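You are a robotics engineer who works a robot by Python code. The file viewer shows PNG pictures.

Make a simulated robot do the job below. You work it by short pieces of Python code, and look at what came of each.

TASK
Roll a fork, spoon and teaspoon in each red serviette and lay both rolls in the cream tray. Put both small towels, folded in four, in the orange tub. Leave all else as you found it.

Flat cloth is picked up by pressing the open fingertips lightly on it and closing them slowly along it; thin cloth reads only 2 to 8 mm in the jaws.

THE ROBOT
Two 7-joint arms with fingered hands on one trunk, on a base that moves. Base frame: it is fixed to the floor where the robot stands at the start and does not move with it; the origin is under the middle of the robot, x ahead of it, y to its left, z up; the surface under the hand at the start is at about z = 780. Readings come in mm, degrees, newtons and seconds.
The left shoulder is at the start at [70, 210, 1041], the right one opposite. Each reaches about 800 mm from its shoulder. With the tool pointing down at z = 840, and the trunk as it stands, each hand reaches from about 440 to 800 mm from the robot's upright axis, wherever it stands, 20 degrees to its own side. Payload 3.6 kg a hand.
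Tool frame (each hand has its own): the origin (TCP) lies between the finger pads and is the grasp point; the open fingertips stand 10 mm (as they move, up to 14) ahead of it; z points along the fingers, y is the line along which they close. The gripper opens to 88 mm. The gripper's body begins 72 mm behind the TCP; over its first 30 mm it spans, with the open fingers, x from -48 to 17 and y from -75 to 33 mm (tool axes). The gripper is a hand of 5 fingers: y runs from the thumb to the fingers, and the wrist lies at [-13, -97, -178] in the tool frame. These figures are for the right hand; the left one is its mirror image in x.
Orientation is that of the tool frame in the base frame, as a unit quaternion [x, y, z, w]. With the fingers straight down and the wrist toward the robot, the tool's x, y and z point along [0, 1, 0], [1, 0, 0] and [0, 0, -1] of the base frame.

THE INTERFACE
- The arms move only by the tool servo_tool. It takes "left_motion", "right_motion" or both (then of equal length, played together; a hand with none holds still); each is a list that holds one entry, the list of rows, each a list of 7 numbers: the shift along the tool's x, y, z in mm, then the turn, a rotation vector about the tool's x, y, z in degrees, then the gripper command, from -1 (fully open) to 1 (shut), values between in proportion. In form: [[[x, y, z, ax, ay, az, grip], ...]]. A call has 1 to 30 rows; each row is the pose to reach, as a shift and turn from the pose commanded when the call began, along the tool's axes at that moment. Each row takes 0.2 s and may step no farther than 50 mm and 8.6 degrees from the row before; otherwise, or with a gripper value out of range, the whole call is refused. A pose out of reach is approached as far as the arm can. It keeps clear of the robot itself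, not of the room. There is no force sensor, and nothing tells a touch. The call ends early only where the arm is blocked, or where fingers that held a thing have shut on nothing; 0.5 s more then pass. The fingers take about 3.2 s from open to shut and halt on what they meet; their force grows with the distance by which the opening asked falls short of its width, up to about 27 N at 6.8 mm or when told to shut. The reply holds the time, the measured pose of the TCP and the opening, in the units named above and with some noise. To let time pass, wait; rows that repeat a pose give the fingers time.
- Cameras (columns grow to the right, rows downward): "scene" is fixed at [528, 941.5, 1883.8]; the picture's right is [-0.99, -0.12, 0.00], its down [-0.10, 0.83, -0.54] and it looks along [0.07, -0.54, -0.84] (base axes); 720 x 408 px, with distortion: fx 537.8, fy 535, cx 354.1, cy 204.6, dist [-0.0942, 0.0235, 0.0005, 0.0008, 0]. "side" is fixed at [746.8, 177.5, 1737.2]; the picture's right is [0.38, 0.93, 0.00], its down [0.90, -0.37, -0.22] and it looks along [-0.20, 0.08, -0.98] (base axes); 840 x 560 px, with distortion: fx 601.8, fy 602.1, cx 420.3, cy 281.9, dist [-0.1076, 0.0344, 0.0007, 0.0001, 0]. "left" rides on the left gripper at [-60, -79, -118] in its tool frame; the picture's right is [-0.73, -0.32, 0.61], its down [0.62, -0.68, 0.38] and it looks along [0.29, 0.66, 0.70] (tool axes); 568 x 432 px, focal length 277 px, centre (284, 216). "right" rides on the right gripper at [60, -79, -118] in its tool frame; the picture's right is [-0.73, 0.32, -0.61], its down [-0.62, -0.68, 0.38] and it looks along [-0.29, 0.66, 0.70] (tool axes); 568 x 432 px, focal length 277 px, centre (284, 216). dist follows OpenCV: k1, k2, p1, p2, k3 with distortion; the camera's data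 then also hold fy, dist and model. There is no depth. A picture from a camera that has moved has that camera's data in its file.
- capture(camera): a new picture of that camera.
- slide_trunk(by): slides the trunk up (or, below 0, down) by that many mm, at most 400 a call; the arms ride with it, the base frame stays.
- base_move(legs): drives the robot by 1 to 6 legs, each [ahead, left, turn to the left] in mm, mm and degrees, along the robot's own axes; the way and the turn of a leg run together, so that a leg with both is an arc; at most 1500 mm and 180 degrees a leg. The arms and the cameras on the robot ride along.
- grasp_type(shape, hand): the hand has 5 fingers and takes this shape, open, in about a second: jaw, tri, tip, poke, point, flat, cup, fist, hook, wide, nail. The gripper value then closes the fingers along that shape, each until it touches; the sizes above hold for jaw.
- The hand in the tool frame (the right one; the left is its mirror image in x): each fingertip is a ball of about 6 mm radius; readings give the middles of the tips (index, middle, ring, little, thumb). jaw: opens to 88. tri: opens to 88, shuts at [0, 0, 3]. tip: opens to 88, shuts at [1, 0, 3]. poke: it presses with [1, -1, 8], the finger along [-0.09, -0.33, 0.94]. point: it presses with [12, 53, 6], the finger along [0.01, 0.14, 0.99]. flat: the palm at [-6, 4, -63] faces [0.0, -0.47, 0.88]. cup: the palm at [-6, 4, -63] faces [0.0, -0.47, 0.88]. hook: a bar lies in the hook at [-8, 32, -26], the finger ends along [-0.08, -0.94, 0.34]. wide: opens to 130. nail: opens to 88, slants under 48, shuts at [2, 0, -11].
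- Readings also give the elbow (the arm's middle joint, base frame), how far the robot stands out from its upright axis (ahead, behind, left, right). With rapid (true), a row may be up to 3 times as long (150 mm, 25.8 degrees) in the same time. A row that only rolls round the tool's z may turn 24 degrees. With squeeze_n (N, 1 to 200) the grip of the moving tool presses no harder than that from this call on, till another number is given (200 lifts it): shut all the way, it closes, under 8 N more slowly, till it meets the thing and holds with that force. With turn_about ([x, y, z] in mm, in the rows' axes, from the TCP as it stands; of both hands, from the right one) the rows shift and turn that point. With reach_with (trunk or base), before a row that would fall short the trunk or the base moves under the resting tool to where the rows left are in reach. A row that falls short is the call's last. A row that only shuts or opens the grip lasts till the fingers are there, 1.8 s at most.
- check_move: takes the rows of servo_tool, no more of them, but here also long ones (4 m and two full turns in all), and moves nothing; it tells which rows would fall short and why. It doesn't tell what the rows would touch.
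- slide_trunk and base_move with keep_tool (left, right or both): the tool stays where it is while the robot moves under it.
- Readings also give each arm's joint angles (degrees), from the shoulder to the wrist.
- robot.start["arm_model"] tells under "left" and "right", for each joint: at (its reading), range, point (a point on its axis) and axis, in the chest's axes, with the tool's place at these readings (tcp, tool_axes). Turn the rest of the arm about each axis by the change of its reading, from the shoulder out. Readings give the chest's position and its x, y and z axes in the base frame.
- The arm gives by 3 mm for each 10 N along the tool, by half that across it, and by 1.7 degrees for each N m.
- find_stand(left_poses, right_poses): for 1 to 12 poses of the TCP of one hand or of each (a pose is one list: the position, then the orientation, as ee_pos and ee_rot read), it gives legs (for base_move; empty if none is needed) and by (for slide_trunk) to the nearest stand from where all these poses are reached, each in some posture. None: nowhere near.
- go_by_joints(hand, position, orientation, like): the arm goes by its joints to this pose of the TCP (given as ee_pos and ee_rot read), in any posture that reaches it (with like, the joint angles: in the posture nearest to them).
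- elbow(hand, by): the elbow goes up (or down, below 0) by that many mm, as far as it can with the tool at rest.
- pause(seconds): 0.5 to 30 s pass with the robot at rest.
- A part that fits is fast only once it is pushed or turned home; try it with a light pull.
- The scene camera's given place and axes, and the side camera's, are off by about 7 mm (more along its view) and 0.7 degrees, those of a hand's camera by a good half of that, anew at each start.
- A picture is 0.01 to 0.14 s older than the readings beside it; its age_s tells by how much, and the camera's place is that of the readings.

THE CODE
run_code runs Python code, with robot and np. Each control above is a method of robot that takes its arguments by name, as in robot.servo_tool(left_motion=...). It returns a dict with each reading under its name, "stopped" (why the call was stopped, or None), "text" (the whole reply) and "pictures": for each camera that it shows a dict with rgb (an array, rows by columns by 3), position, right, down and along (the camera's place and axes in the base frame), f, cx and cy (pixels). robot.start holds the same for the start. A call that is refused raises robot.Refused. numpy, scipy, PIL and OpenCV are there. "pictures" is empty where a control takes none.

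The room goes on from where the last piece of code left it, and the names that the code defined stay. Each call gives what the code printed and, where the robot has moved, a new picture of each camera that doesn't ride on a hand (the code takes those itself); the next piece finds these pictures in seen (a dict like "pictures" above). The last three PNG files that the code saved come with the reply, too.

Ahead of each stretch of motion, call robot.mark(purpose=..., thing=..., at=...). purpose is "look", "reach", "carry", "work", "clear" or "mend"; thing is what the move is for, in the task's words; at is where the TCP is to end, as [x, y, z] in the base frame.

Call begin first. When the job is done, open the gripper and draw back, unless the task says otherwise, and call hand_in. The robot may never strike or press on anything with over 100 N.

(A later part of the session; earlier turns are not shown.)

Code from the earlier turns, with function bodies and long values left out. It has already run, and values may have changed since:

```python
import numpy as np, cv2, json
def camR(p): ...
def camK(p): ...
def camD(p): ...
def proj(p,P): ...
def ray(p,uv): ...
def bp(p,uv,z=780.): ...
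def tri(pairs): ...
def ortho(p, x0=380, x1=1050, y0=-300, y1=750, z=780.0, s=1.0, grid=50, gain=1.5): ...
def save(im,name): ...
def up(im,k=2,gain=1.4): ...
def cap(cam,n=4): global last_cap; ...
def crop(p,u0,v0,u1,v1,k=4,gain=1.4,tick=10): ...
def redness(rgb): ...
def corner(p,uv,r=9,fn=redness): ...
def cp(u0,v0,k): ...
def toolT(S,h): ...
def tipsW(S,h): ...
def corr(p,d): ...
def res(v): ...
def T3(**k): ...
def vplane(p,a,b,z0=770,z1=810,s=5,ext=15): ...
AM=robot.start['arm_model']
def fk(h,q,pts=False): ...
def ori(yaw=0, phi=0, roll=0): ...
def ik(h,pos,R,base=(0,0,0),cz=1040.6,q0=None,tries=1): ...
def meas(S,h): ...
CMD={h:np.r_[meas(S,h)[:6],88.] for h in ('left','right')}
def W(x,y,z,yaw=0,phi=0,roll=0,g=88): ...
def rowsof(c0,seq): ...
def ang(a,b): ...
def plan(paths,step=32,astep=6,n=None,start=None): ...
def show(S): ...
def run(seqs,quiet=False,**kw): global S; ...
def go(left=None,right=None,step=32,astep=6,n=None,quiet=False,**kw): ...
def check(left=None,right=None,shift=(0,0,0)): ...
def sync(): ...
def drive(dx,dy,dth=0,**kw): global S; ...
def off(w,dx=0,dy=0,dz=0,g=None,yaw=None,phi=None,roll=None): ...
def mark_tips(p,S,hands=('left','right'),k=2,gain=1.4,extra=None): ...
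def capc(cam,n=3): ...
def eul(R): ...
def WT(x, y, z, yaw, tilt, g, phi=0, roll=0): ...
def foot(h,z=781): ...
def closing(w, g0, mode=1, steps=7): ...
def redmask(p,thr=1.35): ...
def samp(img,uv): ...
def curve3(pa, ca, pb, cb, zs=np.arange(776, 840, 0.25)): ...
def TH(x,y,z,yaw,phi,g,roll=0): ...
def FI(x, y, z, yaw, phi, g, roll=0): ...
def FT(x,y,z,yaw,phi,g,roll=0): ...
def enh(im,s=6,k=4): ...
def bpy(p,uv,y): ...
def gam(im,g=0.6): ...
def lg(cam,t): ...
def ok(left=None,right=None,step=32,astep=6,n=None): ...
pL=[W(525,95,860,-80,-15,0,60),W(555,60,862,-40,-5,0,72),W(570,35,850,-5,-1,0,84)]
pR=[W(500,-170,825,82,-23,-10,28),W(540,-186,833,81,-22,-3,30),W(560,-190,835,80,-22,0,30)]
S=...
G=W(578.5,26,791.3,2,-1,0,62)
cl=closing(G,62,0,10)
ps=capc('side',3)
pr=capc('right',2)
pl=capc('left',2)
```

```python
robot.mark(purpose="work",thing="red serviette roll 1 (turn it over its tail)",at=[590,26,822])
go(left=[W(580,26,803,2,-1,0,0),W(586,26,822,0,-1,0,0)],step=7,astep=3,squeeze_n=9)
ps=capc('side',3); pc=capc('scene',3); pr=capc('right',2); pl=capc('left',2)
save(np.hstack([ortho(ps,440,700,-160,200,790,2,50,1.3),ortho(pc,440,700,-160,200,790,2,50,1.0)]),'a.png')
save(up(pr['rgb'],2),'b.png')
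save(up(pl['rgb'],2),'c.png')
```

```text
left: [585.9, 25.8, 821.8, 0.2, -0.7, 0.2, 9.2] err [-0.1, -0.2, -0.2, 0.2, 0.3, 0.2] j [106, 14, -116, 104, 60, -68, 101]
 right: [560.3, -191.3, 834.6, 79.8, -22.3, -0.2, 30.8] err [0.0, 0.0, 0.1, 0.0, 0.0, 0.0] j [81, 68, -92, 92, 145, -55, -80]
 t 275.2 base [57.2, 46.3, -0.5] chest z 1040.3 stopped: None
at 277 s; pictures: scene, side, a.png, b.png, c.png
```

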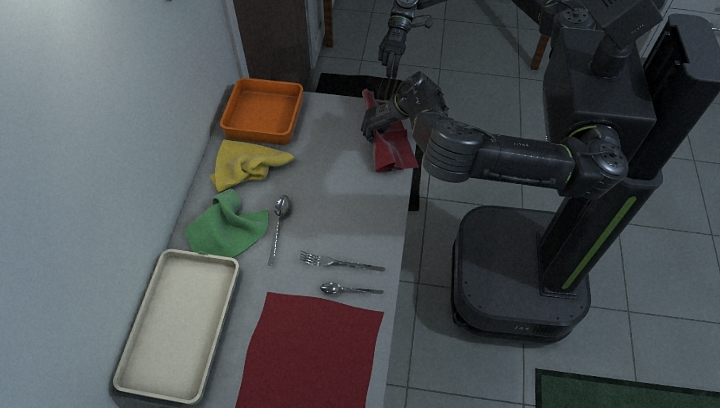

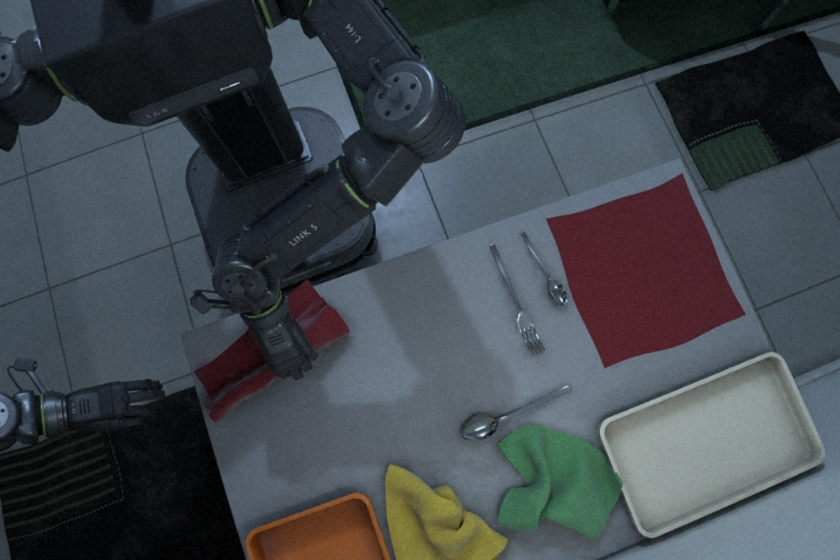

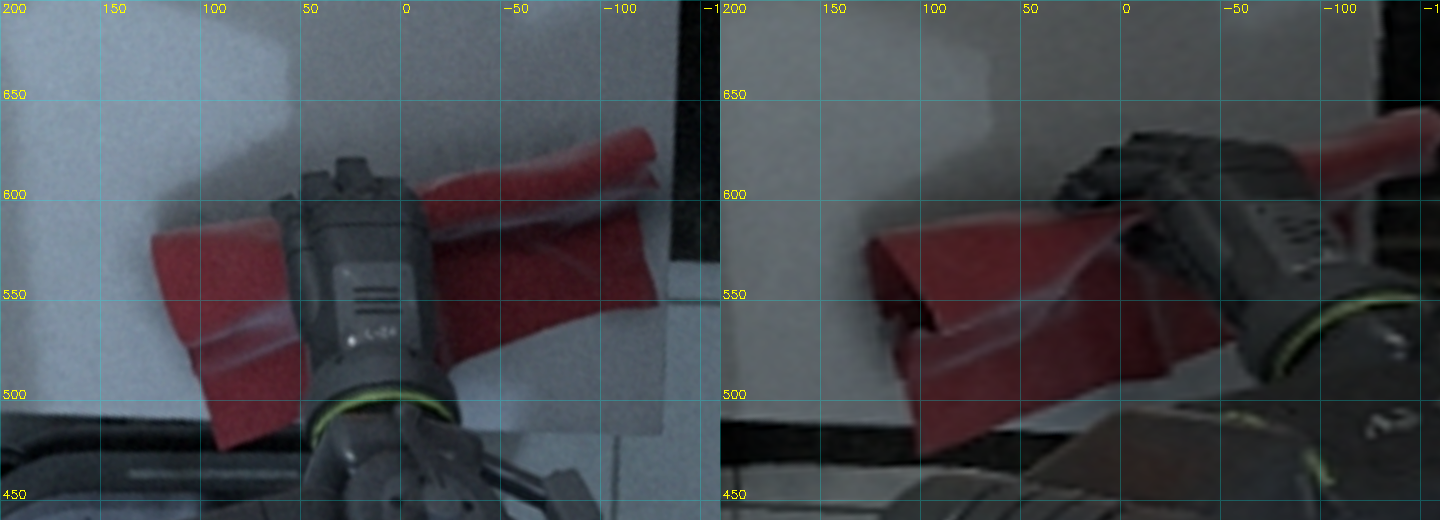

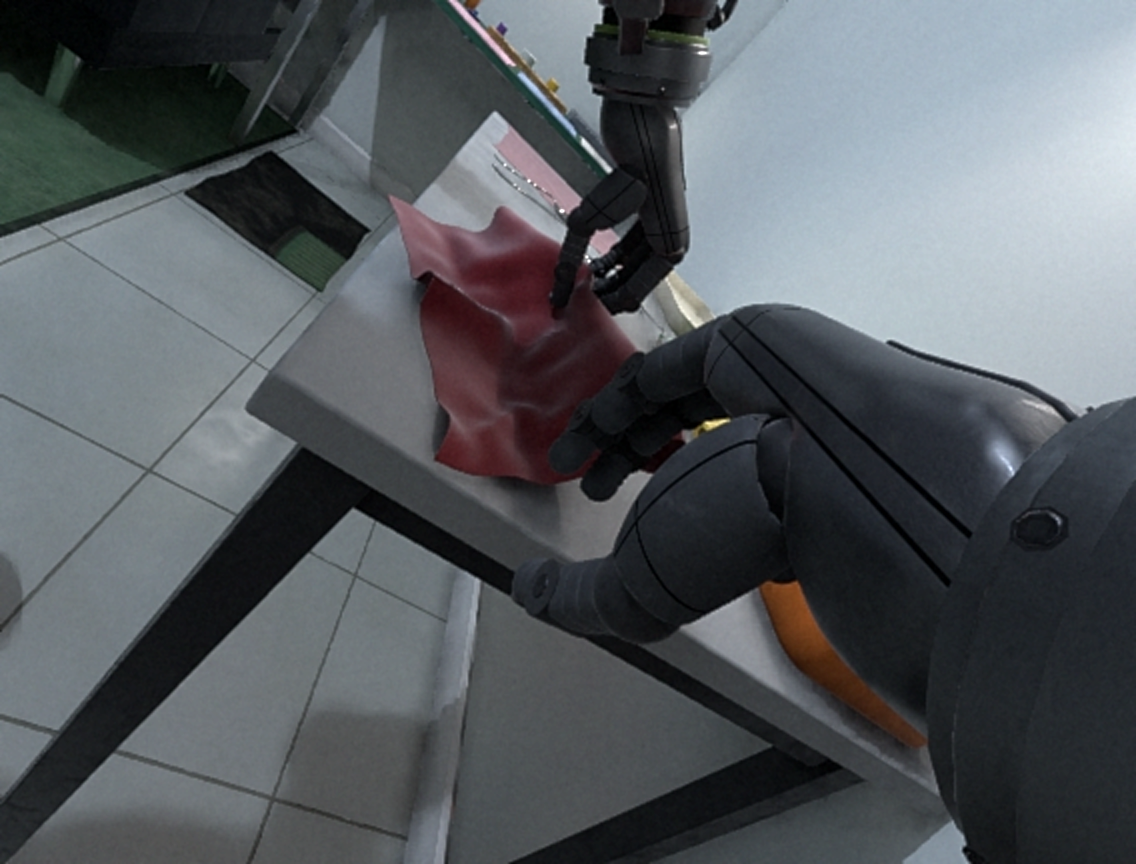

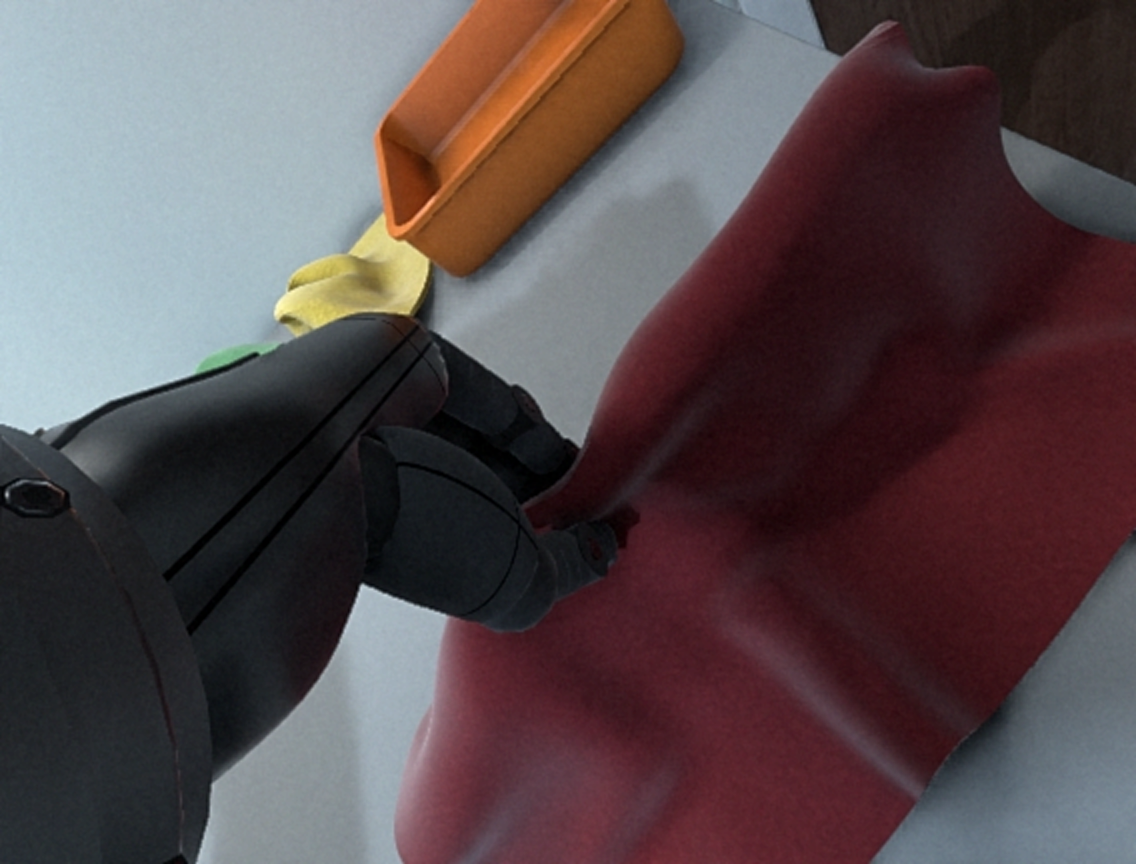

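```python
def o2uv(p,x0,x1,y0,y1,z,s,c,r): return proj(p,np.array([[x1-r/s,y1-c/s,z]]))[0]
A=(440,700,-160,200,790,2)
for n,a,b in [('head far',(153,237),(866-720,240)),('head tail',(219,449),(918-720,452)),('handle far',(643,129),(1425-720,111))]:
    print(n,tri([(ps,o2uv(ps,*A,*a)),(pc,o2uv(pc,*A,*b))]))
save(crop(pc,340,70,440,190,8,1.5),'a.png')
save(crop(ps,180,260,380,430,5,1.6),'b.png')
print(S['text'])
```

```text
head far (array([580.44347995, 123.17811946, 784.73258715]), [np.float64(0.1906990742677416), np.float64(0.19069907426789376)])
head tail (array([472.41411216,  89.55311458, 775.77200628]), [np.float64(0.971514408430801), np.float64(0.9715144084308348)])
handle far (array([ 640.31911861, -107.5264553 ,  834.60899915]), [np.float64(0.5075920822900878), np.float64(0.5075920822901885)])
time_s: 275.2
left_ee_pos: [585.9, 25.8, 821.8]
left_ee_rot: [0.706, 0.708, 0.006, 0.003]
left_grip_width: 9.2
left_shape: jaw
left_fingertips: [[-5.2, 8.9, 2.0], [9.2, 7.9, 2.1], [23.1, 7.4, 0.1], [35.8, 6.8, -10.0], [-0.8, -4.6, -0.4]]
left_joint angles: [106.2, 14.3, -115.6, 103.8, 60.0, -67.7, 100.7]
left_elbow: [427.0, 303.0, 1113.0]
right_ee_pos: [560.3, -191.3, 834.6]
right_ee_rot: [0.087, 0.977, 0.192, 0.019]
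right_grip_width: 30.8
right_shape: tri
right_fingertips: [[7.1, 20.2, 2.5], [-7.2, 19.8, 2.6], [-21.4, -5.9, -47.3], [-31.4, -7.3, -52.0], [-0.1, -21.2, 1.0]]
right_joint angles: [81.0, 67.5, -91.8, 92.1, 145.3, -54.9, -80.5]
right_elbow: [269.0, -440.0, 1017.0]
left joints allow a turn about the tool's z of: [50.0, -70.0]
trunk travel left (down, up): [-577.0, 363.0]
robot x, y, heading: [57.2, 46.3, -0.5]
stands out: [570.0, 270.0, 320.0, 550.0]
chest position: [63.0, 43.0, 1040.3]
chest axes: [[1.0, -0.0067, -0.0031], [0.0067, 1.0, 0.0013], [0.0031, -0.0013, 1.0]]
at 277 s; pictures: a.png, b.png
```

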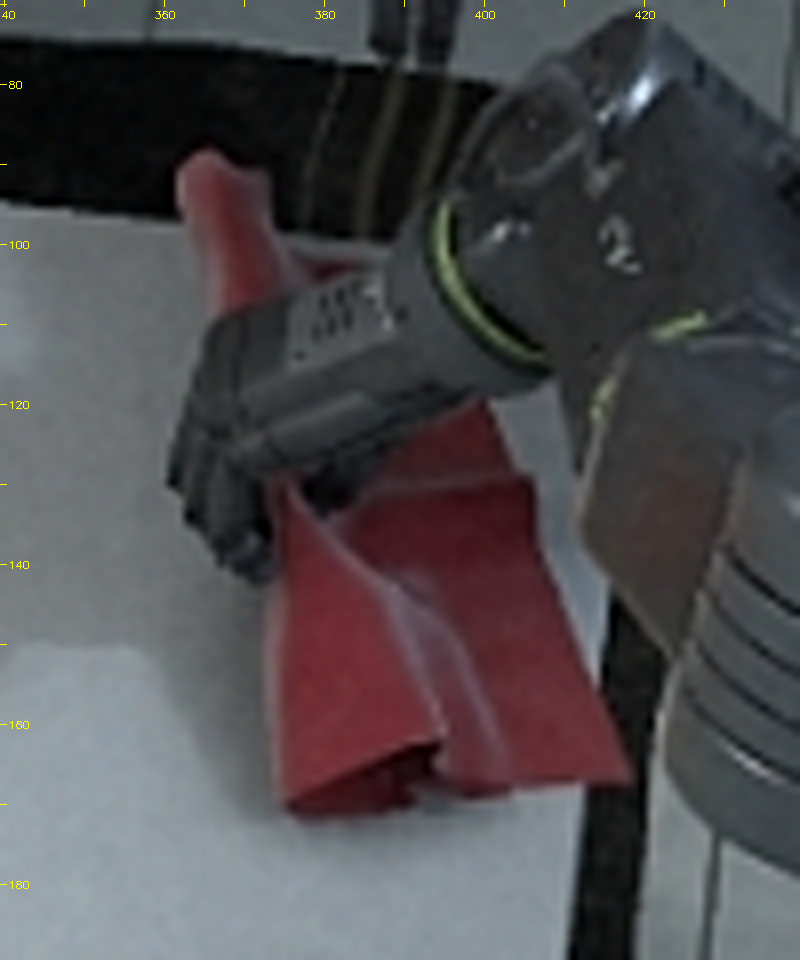

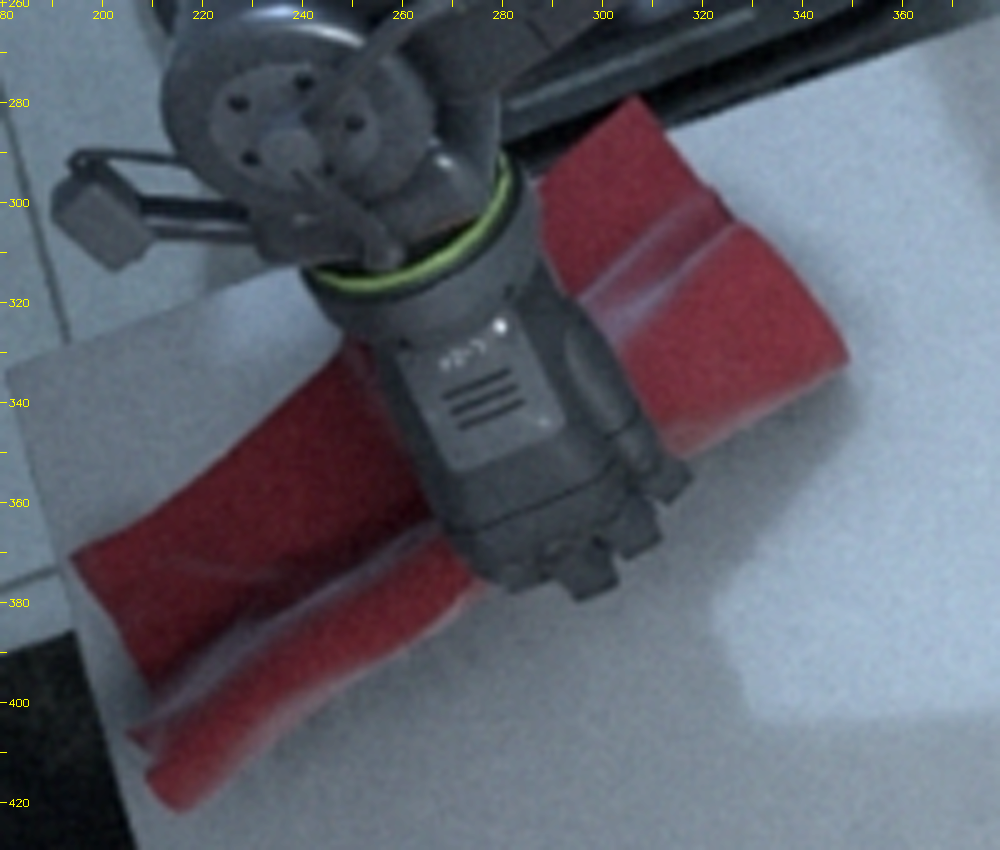

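```python
save(crop(pl,270,0,568,240,4,1.6),'a.png')
save(crop(ps,185,340,290,430,10,1.8),'b.png')
save(crop(pr,180,80,360,260,5,1.6),'c.png')
```

```text
at 277 s; pictures: a.png, b.png, c.png
```

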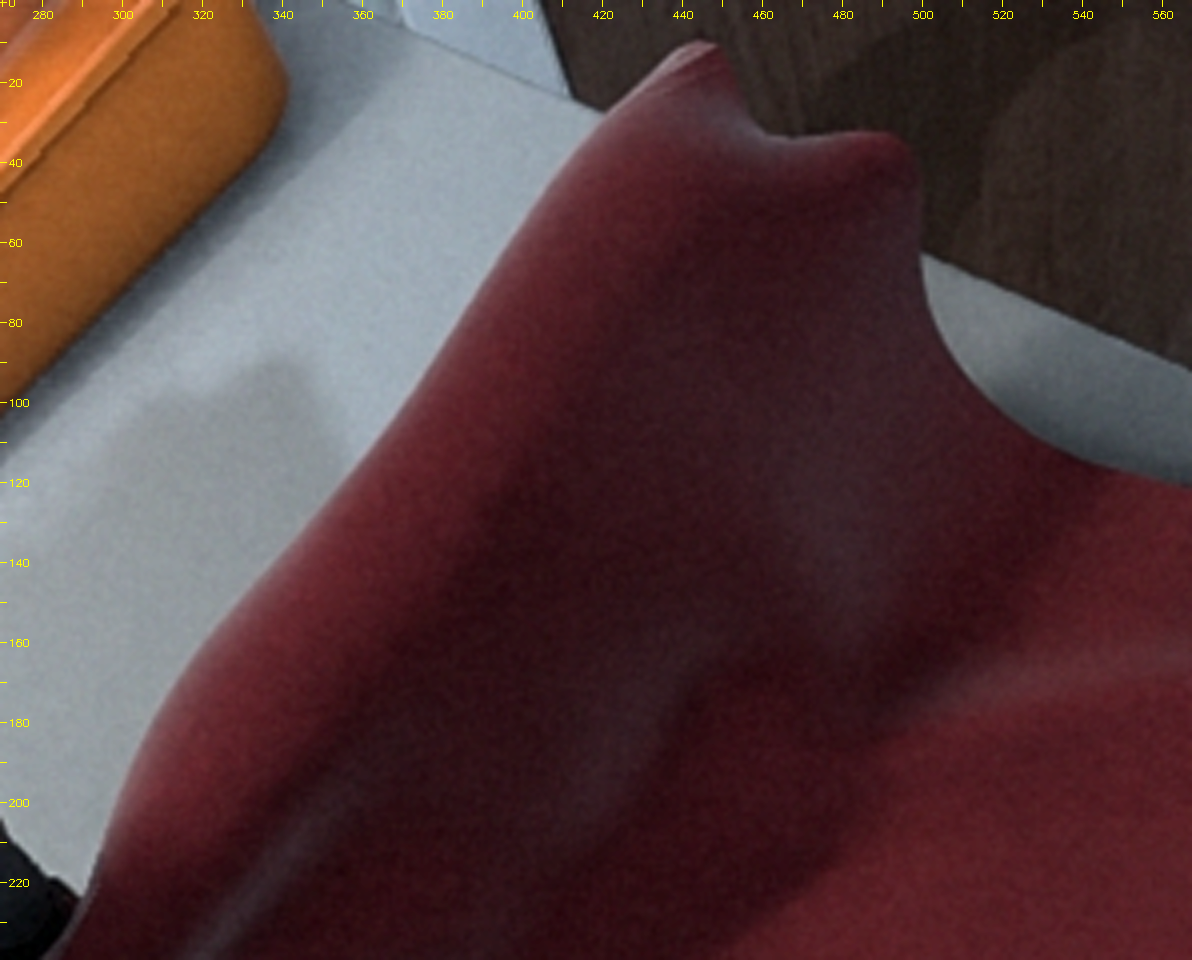

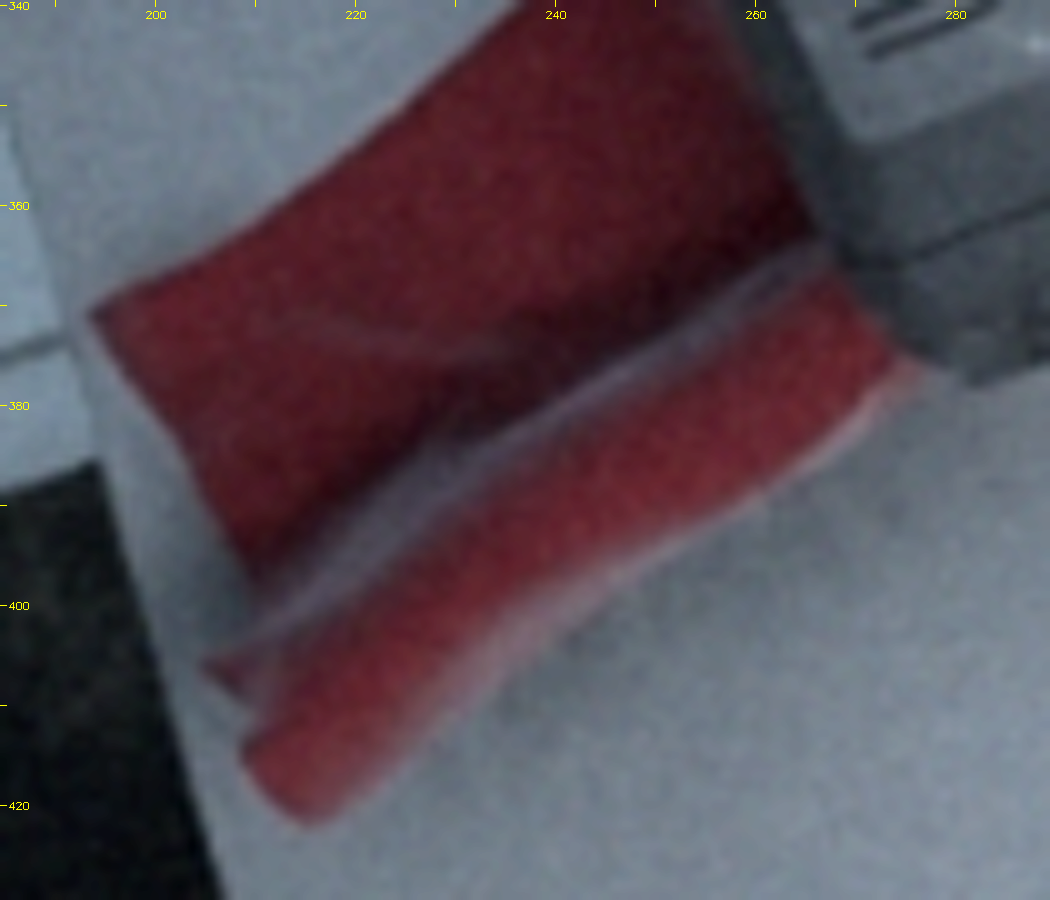

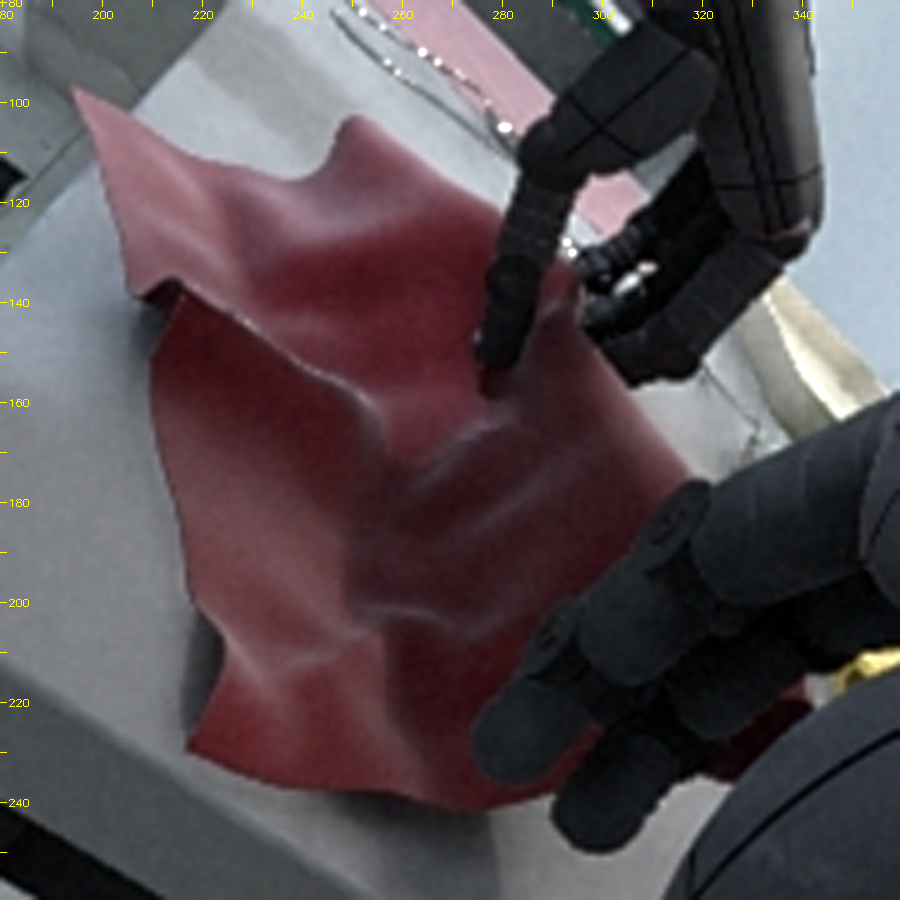

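```python
print(pr['position'],pl['position'])
print('near lobe',tri([(ps,(205,406)),(pl,(494,37))]))
print('far lobe',tri([(ps,(209.5,415)),(pl,(447,11))]))
print('tail corner',tri([(ps,(193.3,370.8)),(pr,(217,229))]))
print('tail ridge',tri([(pc,(405.5,129.5)),(pr,(215,135.5))]))
print('head ridge',tri([(pc,(394,162.2)),(pr,(251,102.5)),(ps,(327,304))]))
print('far silhouette side vs left')
curve3(ps,[(222,415),(230,407),(240,399),(250,393),(260,388),(270,381)],pl,[(440,13),(420,30),(400,57),(372,100),(345,133),(320,160),(305,185),(292,220)],zs=np.arange(790,860,0.25))
save(np.hstack([enh(up(pl['rgb'],2),8,2.5)]),'a.png')
```

```text
[ 477.795157   -303.37954591  913.09474955] [504.48075642 -33.97112636 940.88816821]
near lobe (array([ 612.48245942, -115.83911383,  829.18645009]), [np.float64(0.16138290740698272), np.float64(0.1613829074071577)])
far lobe (array([ 629.57802124, -108.9451013 ,  844.66695089]), [np.float64(0.12154102420155888), np.float64(0.12154102420156929)])
tail corner (array([ 543.88381109, -130.8826434 ,  782.18988548]), [np.float64(1.9264400606299983), np.float64(1.9264400606298857)])
tail ridge (array([511.36707712, -15.59117235, 797.80875666]), [np.float64(2.4975780347142487), np.float64(2.4975780347141394)])
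head ridge (array([533.69519691, 111.37493397, 819.26175127]), [np.float64(3.124865079082719), np.float64(2.415700807471395), np.float64(2.4797456045956086)])
far silhouette side vs left
(222, 415) [636.  -92.5 840.8] 0.2 840.0 841.25
(230, 407) [629.4 -77.3 841.2] 0.2 840.75 841.75
(240, 399) [623.7 -59.9 840. ] 0.2 839.25 840.5
(250, 393) [620.8 -43.3 838.8] 0.0 838.25 839.25
(260, 388) [619.2 -27.  837.8] 0.1 837.25 838.25
(270, 381) [614.8 -10.  835.8] 0.2 835.0 836.25
at 277 s; pictures: a.png
```

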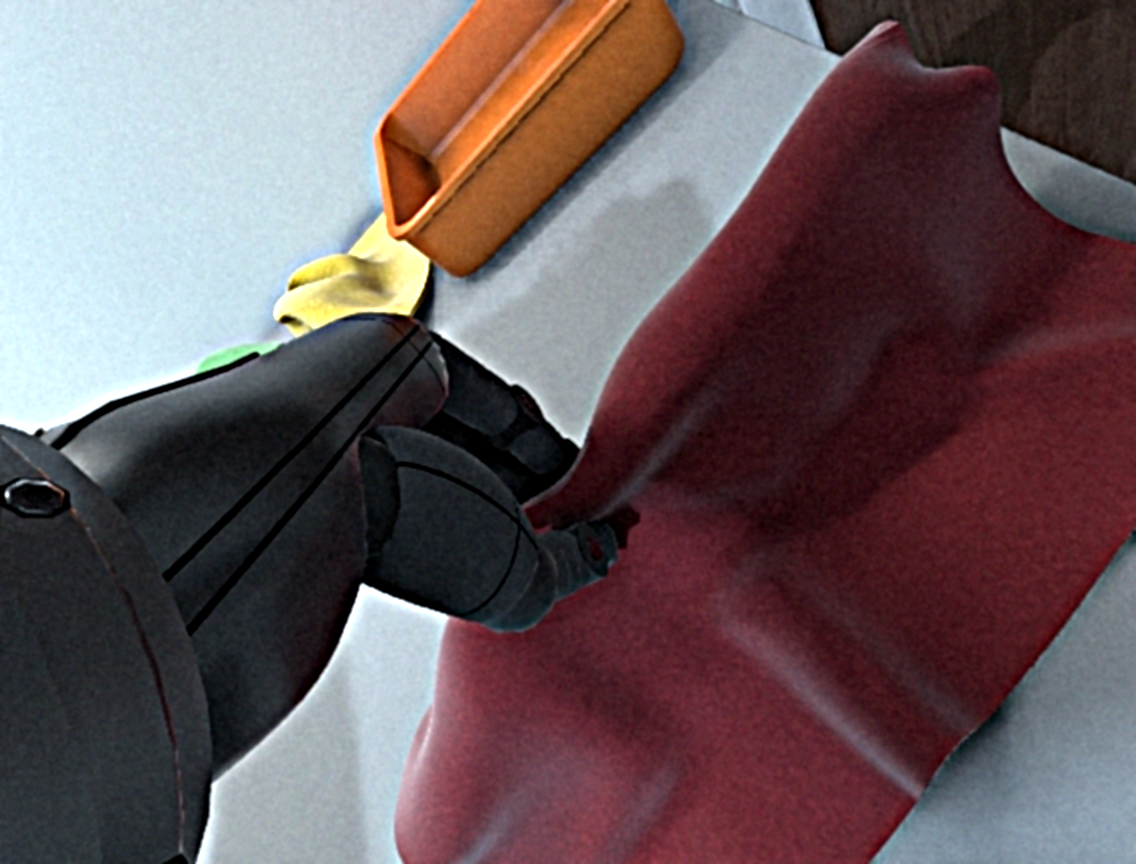

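```python
def camat(h,w):
    sg=1 if h=='right' else -1
    R=ori(*w[3:6]); p=np.array(w[:3])+R@np.array([60*sg,-79,-118.])
    r=np.array([-0.73,0.32*sg,-0.61*sg]); d=np.array([-0.62*sg,-0.68,0.38]); a=np.array([-0.29*sg,0.66,0.70])
    return p,R@r,R@d,R@a
def view(h,w,P):
    p,r,d,a=camat(h,w); Q=np.array(P,float)-p
    return np.round(p),np.round(np.c_[284+277*(Q@r)/(Q@a),216+277*(Q@d)/(Q@a)])
P=[[629,-109,845],[612,-116,829],[586,26,820],[580,123,785],[600,-60,780],[544,-130,782]]
for w in [W(740,-200,810,100,-35,0,30),W(725,-200,815,100,-40,0,30),W(720,-195,800,105,-35,0,30),W(730,-190,790,95,-30,0,30)]:
    print(view('right',w,P)[0],view('right',w,P)[1].tolist(),ok(right=[w]))
```

```text
right hand would fall short: row 4, 5, 6 (row 4: joint 5, 6 at its end (1 is at the shoulder); short by 32.0 mm and 4.0 degrees; no clear posture reaches the last pose from here; it does with the base 200.0 mm ahead and 0.0 to the left; with reach_with the robot looks for a place from which the rows are in reach)
[ 704. -341.  861.] [[213.0, 102.0], [180.0, 100.0], [205.0, 112.0], [208.0, 134.0], [164.0, 140.0], [61.0, 80.0]] False
right hand would fall short: row 4, 5, 6 (row 4: joint 5, 6 at its end (1 is at the shoulder); short by 29.0 mm and 5.0 degrees; no clear posture reaches the last pose from here; it does with the base 200.0 mm ahead and 0.0 to the left; with reach_with the robot looks for a place from which the rows are in reach)
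[ 690. -345.  855.] [[216.0, 129.0], [185.0, 128.0], [201.0, 136.0], [201.0, 156.0], [163.0, 165.0], [65.0, 109.0]] False
right hand would fall short: row 3, 4, 5, 6 (row 3: joint 5, 6 at its end (1 is at the shoulder); short by 4.0 mm and 1.0 degrees; no clear posture reaches the last pose from here; it does with the base 200.0 mm ahead and 0.0 to the left; with reach_with the robot looks for a place from which the rows are in reach)
[ 696. -338.  851.] [[248.0, 117.0], [217.0, 116.0], [235.0, 128.0], [235.0, 150.0], [197.0, 155.0], [107.0, 98.0]] False
right hand would fall short: row 4, 5, 6 (row 4: joint 5, 6 at its end (1 is at the shoulder); short by 15.0 mm and 2.0 degrees; no clear posture reaches the last pose from here; it does with the base 200.0 mm ahead and 0.0 to the left; with reach_with the robot looks for a place from which the rows are in reach)
[ 681. -322.  853.] [[232.0, 69.0], [196.0, 67.0], [215.0, 77.0], [215.0, 101.0], [173.0, 112.0], [56.0, 42.0]] False
at 280 s; pictures: scene, side
```

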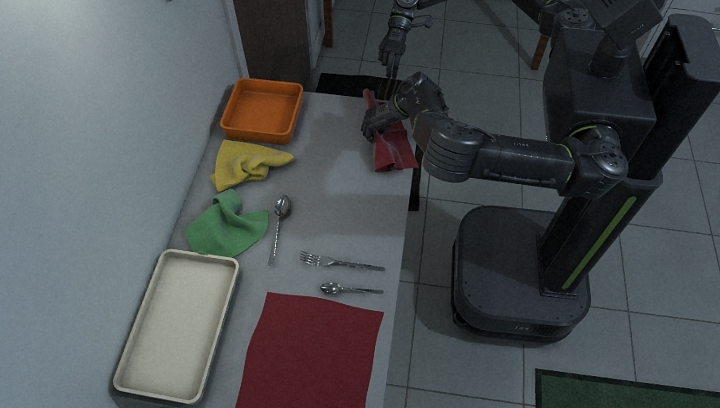

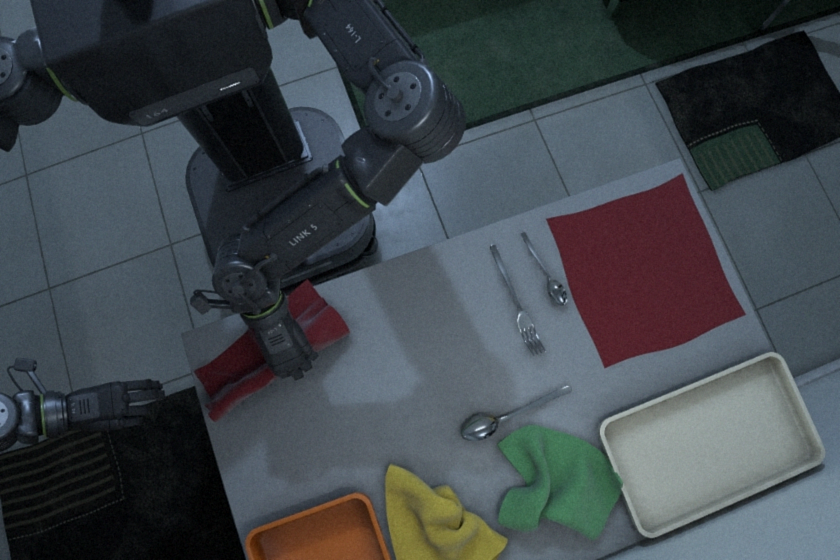

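```python
for w in [W(735,-185,815,85,-35,0,30),W(730,-185,815,88,-40,0,30),W(735,-185,815,80,-40,0,30),W(725,-180,810,90,-30,0,30),W(740,-185,815,85,-35,-15,30),W(700,-185,815,90,-35,15,30)]:
    print(view('right',w,P)[0],view('right',w,P)[1].tolist(),ok(right=[w]))
```

```text
right hand would fall short: row 5, 6 (row 5: joint 5, 6 at its end (1 is at the shoulder); short by 24.0 mm and 2.0 degrees; no clear posture reaches the last pose from here; it does with the base 100.0 mm ahead and 0.0 to the left; with reach_with the robot looks for a place from which the rows are in reach)
[ 664. -312.  866.] [[174.0, 83.0], [131.0, 82.0], [151.0, 76.0], [152.0, 98.0], [107.0, 122.0], [-60.0, 51.0]] False
right hand would fall short: row 4, 5, 6 (row 4: joint 5, 6 at its end (1 is at the shoulder); short by 6.0 mm and 1.0 degrees; no clear posture reaches the last pose from here; it does with the base 100.0 mm ahead and 0.0 to the left and the trunk moved by -150.0; with reach_with the robot looks for a place from which the rows are in reach)
[ 665. -319.  855.] [[182.0, 101.0], [142.0, 100.0], [156.0, 101.0], [155.0, 123.0], [114.0, 141.0], [-34.0, 71.0]] False
right hand would fall short: row 5, 6 (row 5: joint 5, 6 at its end (1 is at the shoulder); short by 14.0 mm and 1.0 degrees; no clear posture reaches the last pose from here; it does with the base 100.0 mm ahead and 0.0 to the left; it does with the tool turned by [-4.0, -23.0, -19.0] degrees about the base axes; with reach_with the robot looks for a place from which the rows are in reach)
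[ 652. -309.  855.] [[158.0, 81.0], [111.0, 79.0], [121.0, 74.0], [119.0, 97.0], [77.0, 123.0], [-119.0, 38.0]] False
right hand would fall short: row 5, 6 (row 5: joint 5, 6 at its end (1 is at the shoulder); short by 25.0 mm and 2.0 degrees; no clear posture reaches the last pose from here; it does with the base 100.0 mm ahead and 0.0 to the left; with reach_with the robot looks for a place from which the rows are in reach)
[ 665. -307.  873.] [[206.0, 88.0], [165.0, 88.0], [188.0, 80.0], [190.0, 100.0], [145.0, 125.0], [3.0, 62.0]] False
right hand would fall short: row 5, 6 (row 5: joint 6 at its end (1 is at the shoulder); short by 6.0 mm and 1.0 degrees; no clear posture reaches the last pose from here; it does with the base 100.0 mm ahead and 0.0 to the left; it does with the tool turned by [-19.0, -16.0, -17.0] degrees about the base axes; with reach_with the robot looks for a place from which the rows are in reach)
[ 657. -311.  849.] [[211.0, 53.0], [169.0, 39.0], [179.0, 43.0], [170.0, 66.0], [125.0, 74.0], [-25.0, -57.0]] False
right hand would fall short: row 4, 5 (row 4: joint 5, 6 at its end (1 is at the shoulder); short by 29.0 mm and 4.0 degrees; no clear posture reaches the last pose from here; it does with the base 71.0 mm ahead and -71.0 to the left and the trunk moved by -150.0; with reach_with the robot looks for a place from which the rows are in reach)
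[ 655. -317.  880.] [[203.0, 144.0], [169.0, 154.0], [182.0, 135.0], [186.0, 150.0], [156.0, 187.0], [32.0, 172.0]] False
at 284 s; pictures: scene, side
```

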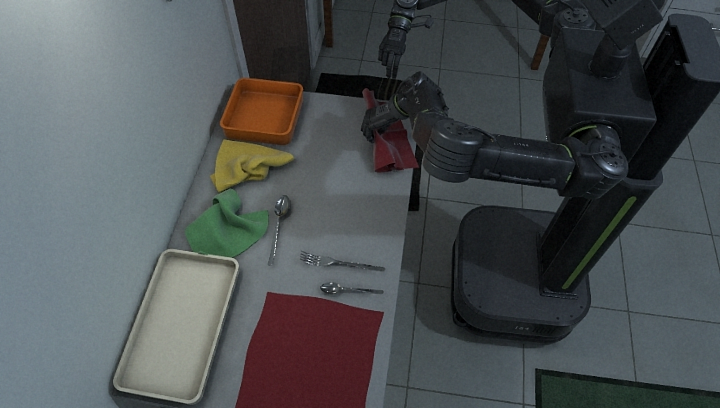

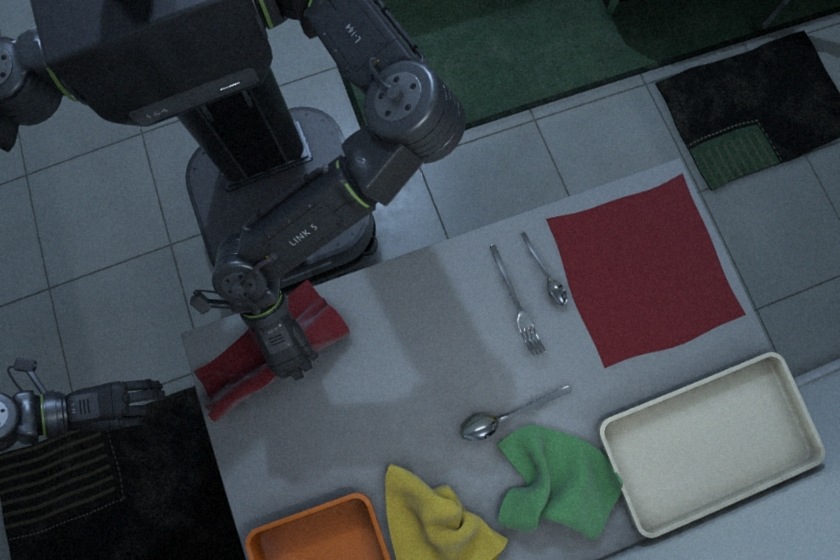

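```python
w=W(712,-182,815,88,-42,-8,30)
print(view('right',w,P))
if ok(right=[w]):
    robot.mark(purpose="look",thing="underside of red serviette roll 1",at=w[:3].tolist())
    go(right=[w],step=35)
    pr=capc('right',4)
    save(up(pr['rgb'],2,1.3),'a.png')
    save(gam(crop(pr,60,20,280,200,5,1.2),0.6),'b.png')
```

```text
(array([ 643., -317.,  841.]), array([[218., 116.],
       [181., 109.],
       [178., 107.],
       [168., 126.],
       [137., 142.],
       [ 15.,  58.]]))
right hand would fall short: row 4, 5 (row 4: joint 5, 6 at its end (1 is at the shoulder); short by 11.0 mm and 2.0 degrees; no clear posture reaches the last pose from here; it does with the base 100.0 mm ahead and 0.0 to the left; it does with the tool turned by [2.0, -22.0, -20.0] degrees about the base axes; with reach_with the robot looks for a place from which the rows are in reach)
at 287 s; pictures: scene, side
```

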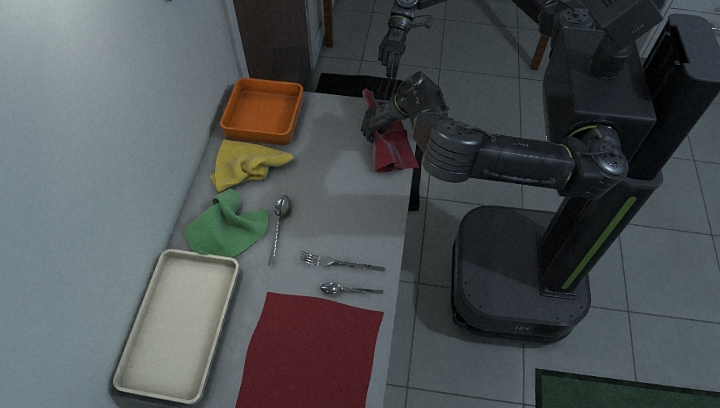

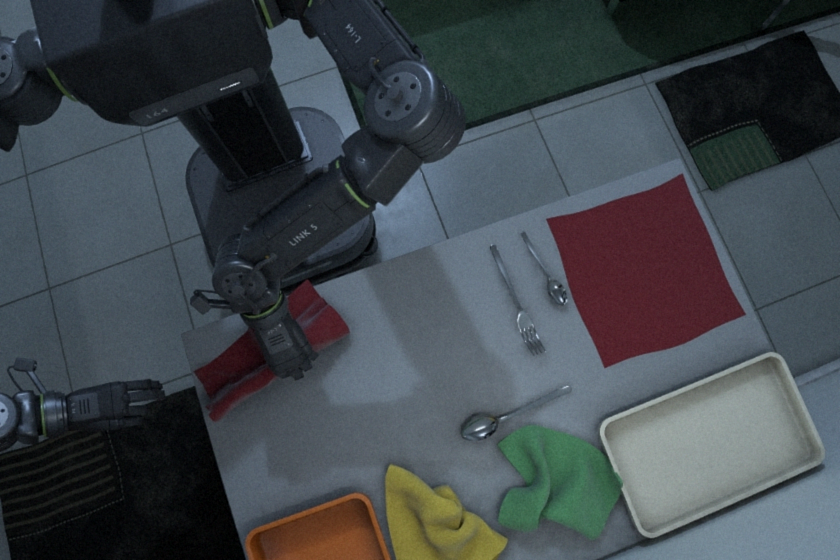

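```python
base=S['robot x, y, heading']; cz=S['chest position'][2]; q0=S['right_joint angles']
print(AM['right']['range'])
res=[]
for yaw in (65,75,85):
  for phi in (-30,-45,-55):
    for roll in (-25,-10,5):
      for x in (730,760):
        w=W(x,-180,815,yaw,phi,roll,30)
        c,uv=view('right',w,P[:5])
        if c[0]<645 or uv.min()<15: continue
        q,e=ik('right',w[:3],ori(*w[3:6]),base,cz,q0)
        res.append((e,w[:6].tolist(),c.tolist(),q.tolist()))
for r in sorted(res)[:10]: print(r)
```

```text
[[-66.0, 170.0], [-23.0, 147.0], [-147.0, 147.0], [2.0, 144.0], [-164.0, 164.0], [-81.0, 81.0], [-172.0, 172.0]]
(np.float64(19.2), [730.0, -180.0, 815.0, 75.0, -30.0, 5.0], [645.0, -289.0, 883.0], [78.0, 27.0, -92.0, 20.0, 161.0, -78.0, -94.0])
(np.float64(23.2), [730.0, -180.0, 815.0, 85.0, -30.0, -10.0], [649.0, -301.0, 866.0], [79.0, 29.0, -92.0, 25.0, 161.0, -78.0, -111.0])
(np.float64(36.2), [730.0, -180.0, 815.0, 85.0, -45.0, -25.0], [652.0, -313.0, 815.0], [69.0, 33.0, -75.0, 32.0, 161.0, -78.0, -127.0])
(np.float64(40.7), [760.0, -180.0, 815.0, 75.0, -30.0, 5.0], [675.0, -289.0, 883.0], [79.0, 23.0, -92.0, 14.0, 161.0, -78.0, -94.0])
(np.float64(47.6), [730.0, -180.0, 815.0, 85.0, -45.0, -10.0], [654.0, -313.0, 832.0], [70.0, 33.0, -76.0, 31.0, 161.0, -78.0, -112.0])
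(np.float64(47.9), [730.0, -180.0, 815.0, 85.0, -30.0, 5.0], [665.0, -302.0, 883.0], [80.0, 30.0, -94.0, 28.0, 161.0, -78.0, -96.0])
(np.float64(60.2), [730.0, -180.0, 815.0, 85.0, -45.0, 5.0], [661.0, -314.0, 848.0], [71.0, 33.0, -77.0, 31.0, 161.0, -78.0, -98.0])
(np.float64(62.2), [730.0, -180.0, 815.0, 85.0, -55.0, -25.0], [662.0, -317.0, 792.0], [64.0, 35.0, -65.0, 37.0, 161.0, -78.0, -128.0])
(np.float64(65.8), [730.0, -180.0, 815.0, 85.0, -55.0, -10.0], [658.0, -316.0, 808.0], [64.0, 34.0, -65.0, 35.0, 161.0, -78.0, -113.0])
(np.float64(65.8), [760.0, -180.0, 815.0, 85.0, -45.0, -10.0], [684.0, -313.0, 832.0], [72.0, 29.0, -77.0, 25.0, 161.0, -78.0, -113.0])
at 287 s; pictures: none, as the robot has not moved
```

```python
g=W(609,-68,813,14,-3,30,56)
pre=W(615,-100,872,20,-5,28,56)
mid=W(585,-165,868,55,-15,10,45)
print(camat('right',g)[0],camat('left',CMD['left'])[0])
print(ik('right',g[:3],ori(*g[3:6]),base,cz,q0))
print(ok(right=[mid,pre,g]))
```

```text
[527.64257081 -93.32474469 941.47033129] [504.95264812 -34.         938.60328792]
(array([ 85.,  53., -99., 104.,  74., -30.,  55.]), np.float64(0.0))
True
at 289 s; pictures: scene, side
```

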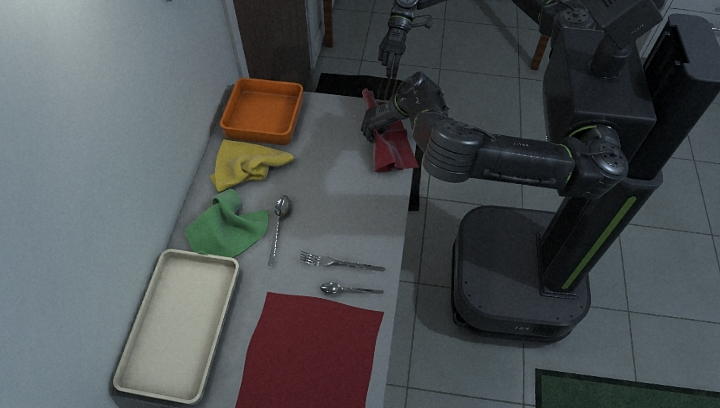

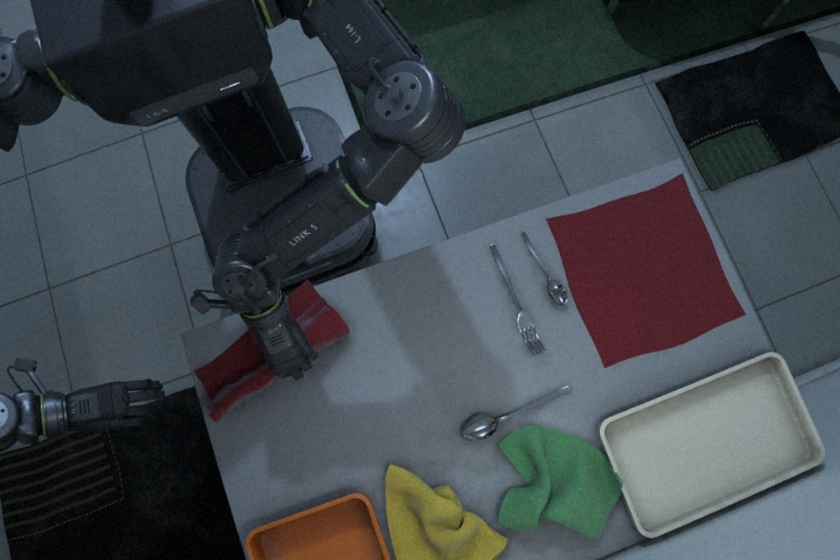

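```python
w=W(680,-185,830,86,-35,-5,40)
print(view('right',w,P))
if ok(right=[w]):
    robot.mark(purpose="look",thing="open end of red serviette roll 1",at=w[:3].tolist())
    go(right=[w],step=35)
    pr=capc('right',4)
    save(up(pr['rgb'],2,1.3),'a.png')
    save(gam(crop(pr,100,20,320,200,5,1.2),0.6),'b.png')
```

```text
(array([ 607., -313.,  876.]), array([[235., 155.],
       [200., 155.],
       [195., 120.],
       [186., 129.],
       [160., 171.],
       [ 49., 128.]]))
right hand would fall short: row 4 (row 4: joint 5, 6 at its end (1 is at the shoulder); short by 5.0 mm and 1.0 degrees; the last pose is in reach with the trunk moved by -50.0 mm; with reach_with the robot looks for a place from which the rows are in reach)
at 289 s; pictures: scene, side
```

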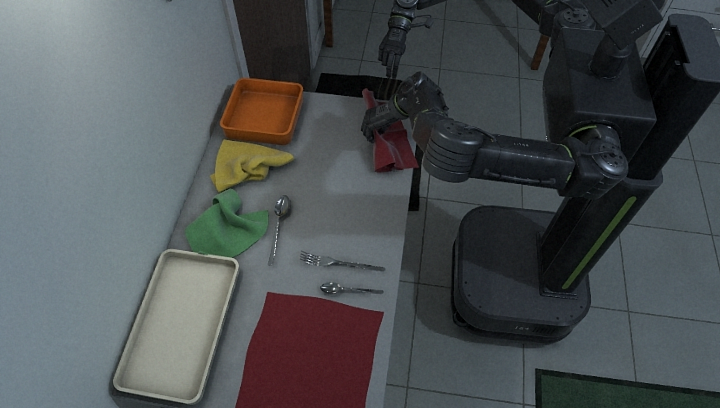

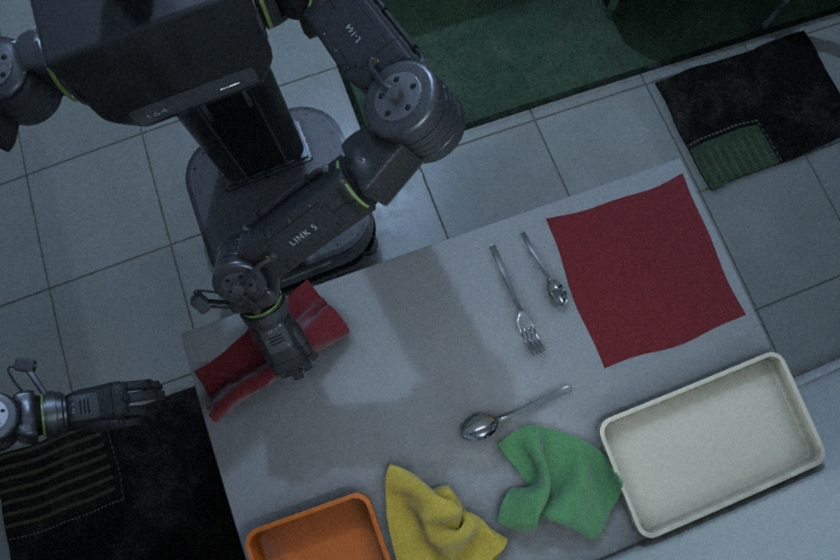

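```python
for w in [W(680,-185,835,84,-30,-8,40),W(672,-182,835,84,-31,-8,40),W(660,-182,835,84,-31,-8,40)]:
    if ok(right=[w]):
        print(view('right',w,P))
        robot.mark(purpose="look",thing="open end of red serviette roll 1",at=w[:3].tolist())
        go(right=[w],step=35)
        pr=capc('right',4)
        save(up(pr['rgb'],2,1.3),'a.png')
        save(gam(crop(pr,100,20,320,200,5,1.2),0.6),'b.png')
        break
```

```text
(array([ 599., -305.,  889.]), array([[236., 149.],
       [200., 148.],
       [199., 102.],
       [190., 108.],
       [161., 157.],
       [ 46., 115.]]))
 left: [586.2, 25.7, 822.0, 0.2, -0.7, 0.2, 9.2] err [0.2, -0.3, 0.0, 0.2, 0.3, 0.2] j [106, 14, -116, 104, 60, -68, 101]
 right: [680.1, -184.2, 835.0, 83.8, -30.0, -7.7, 40.0] err [0.1, 0.8, 0.0, -0.2, 0.0, 0.3] j [74, 42, -76, 49, 147, -74, -98]
 t 291.1 base [57.2, 46.3, -0.5] chest z 1040.7 stopped: None
at 291 s; pictures: scene, side, a.png, b.png
```

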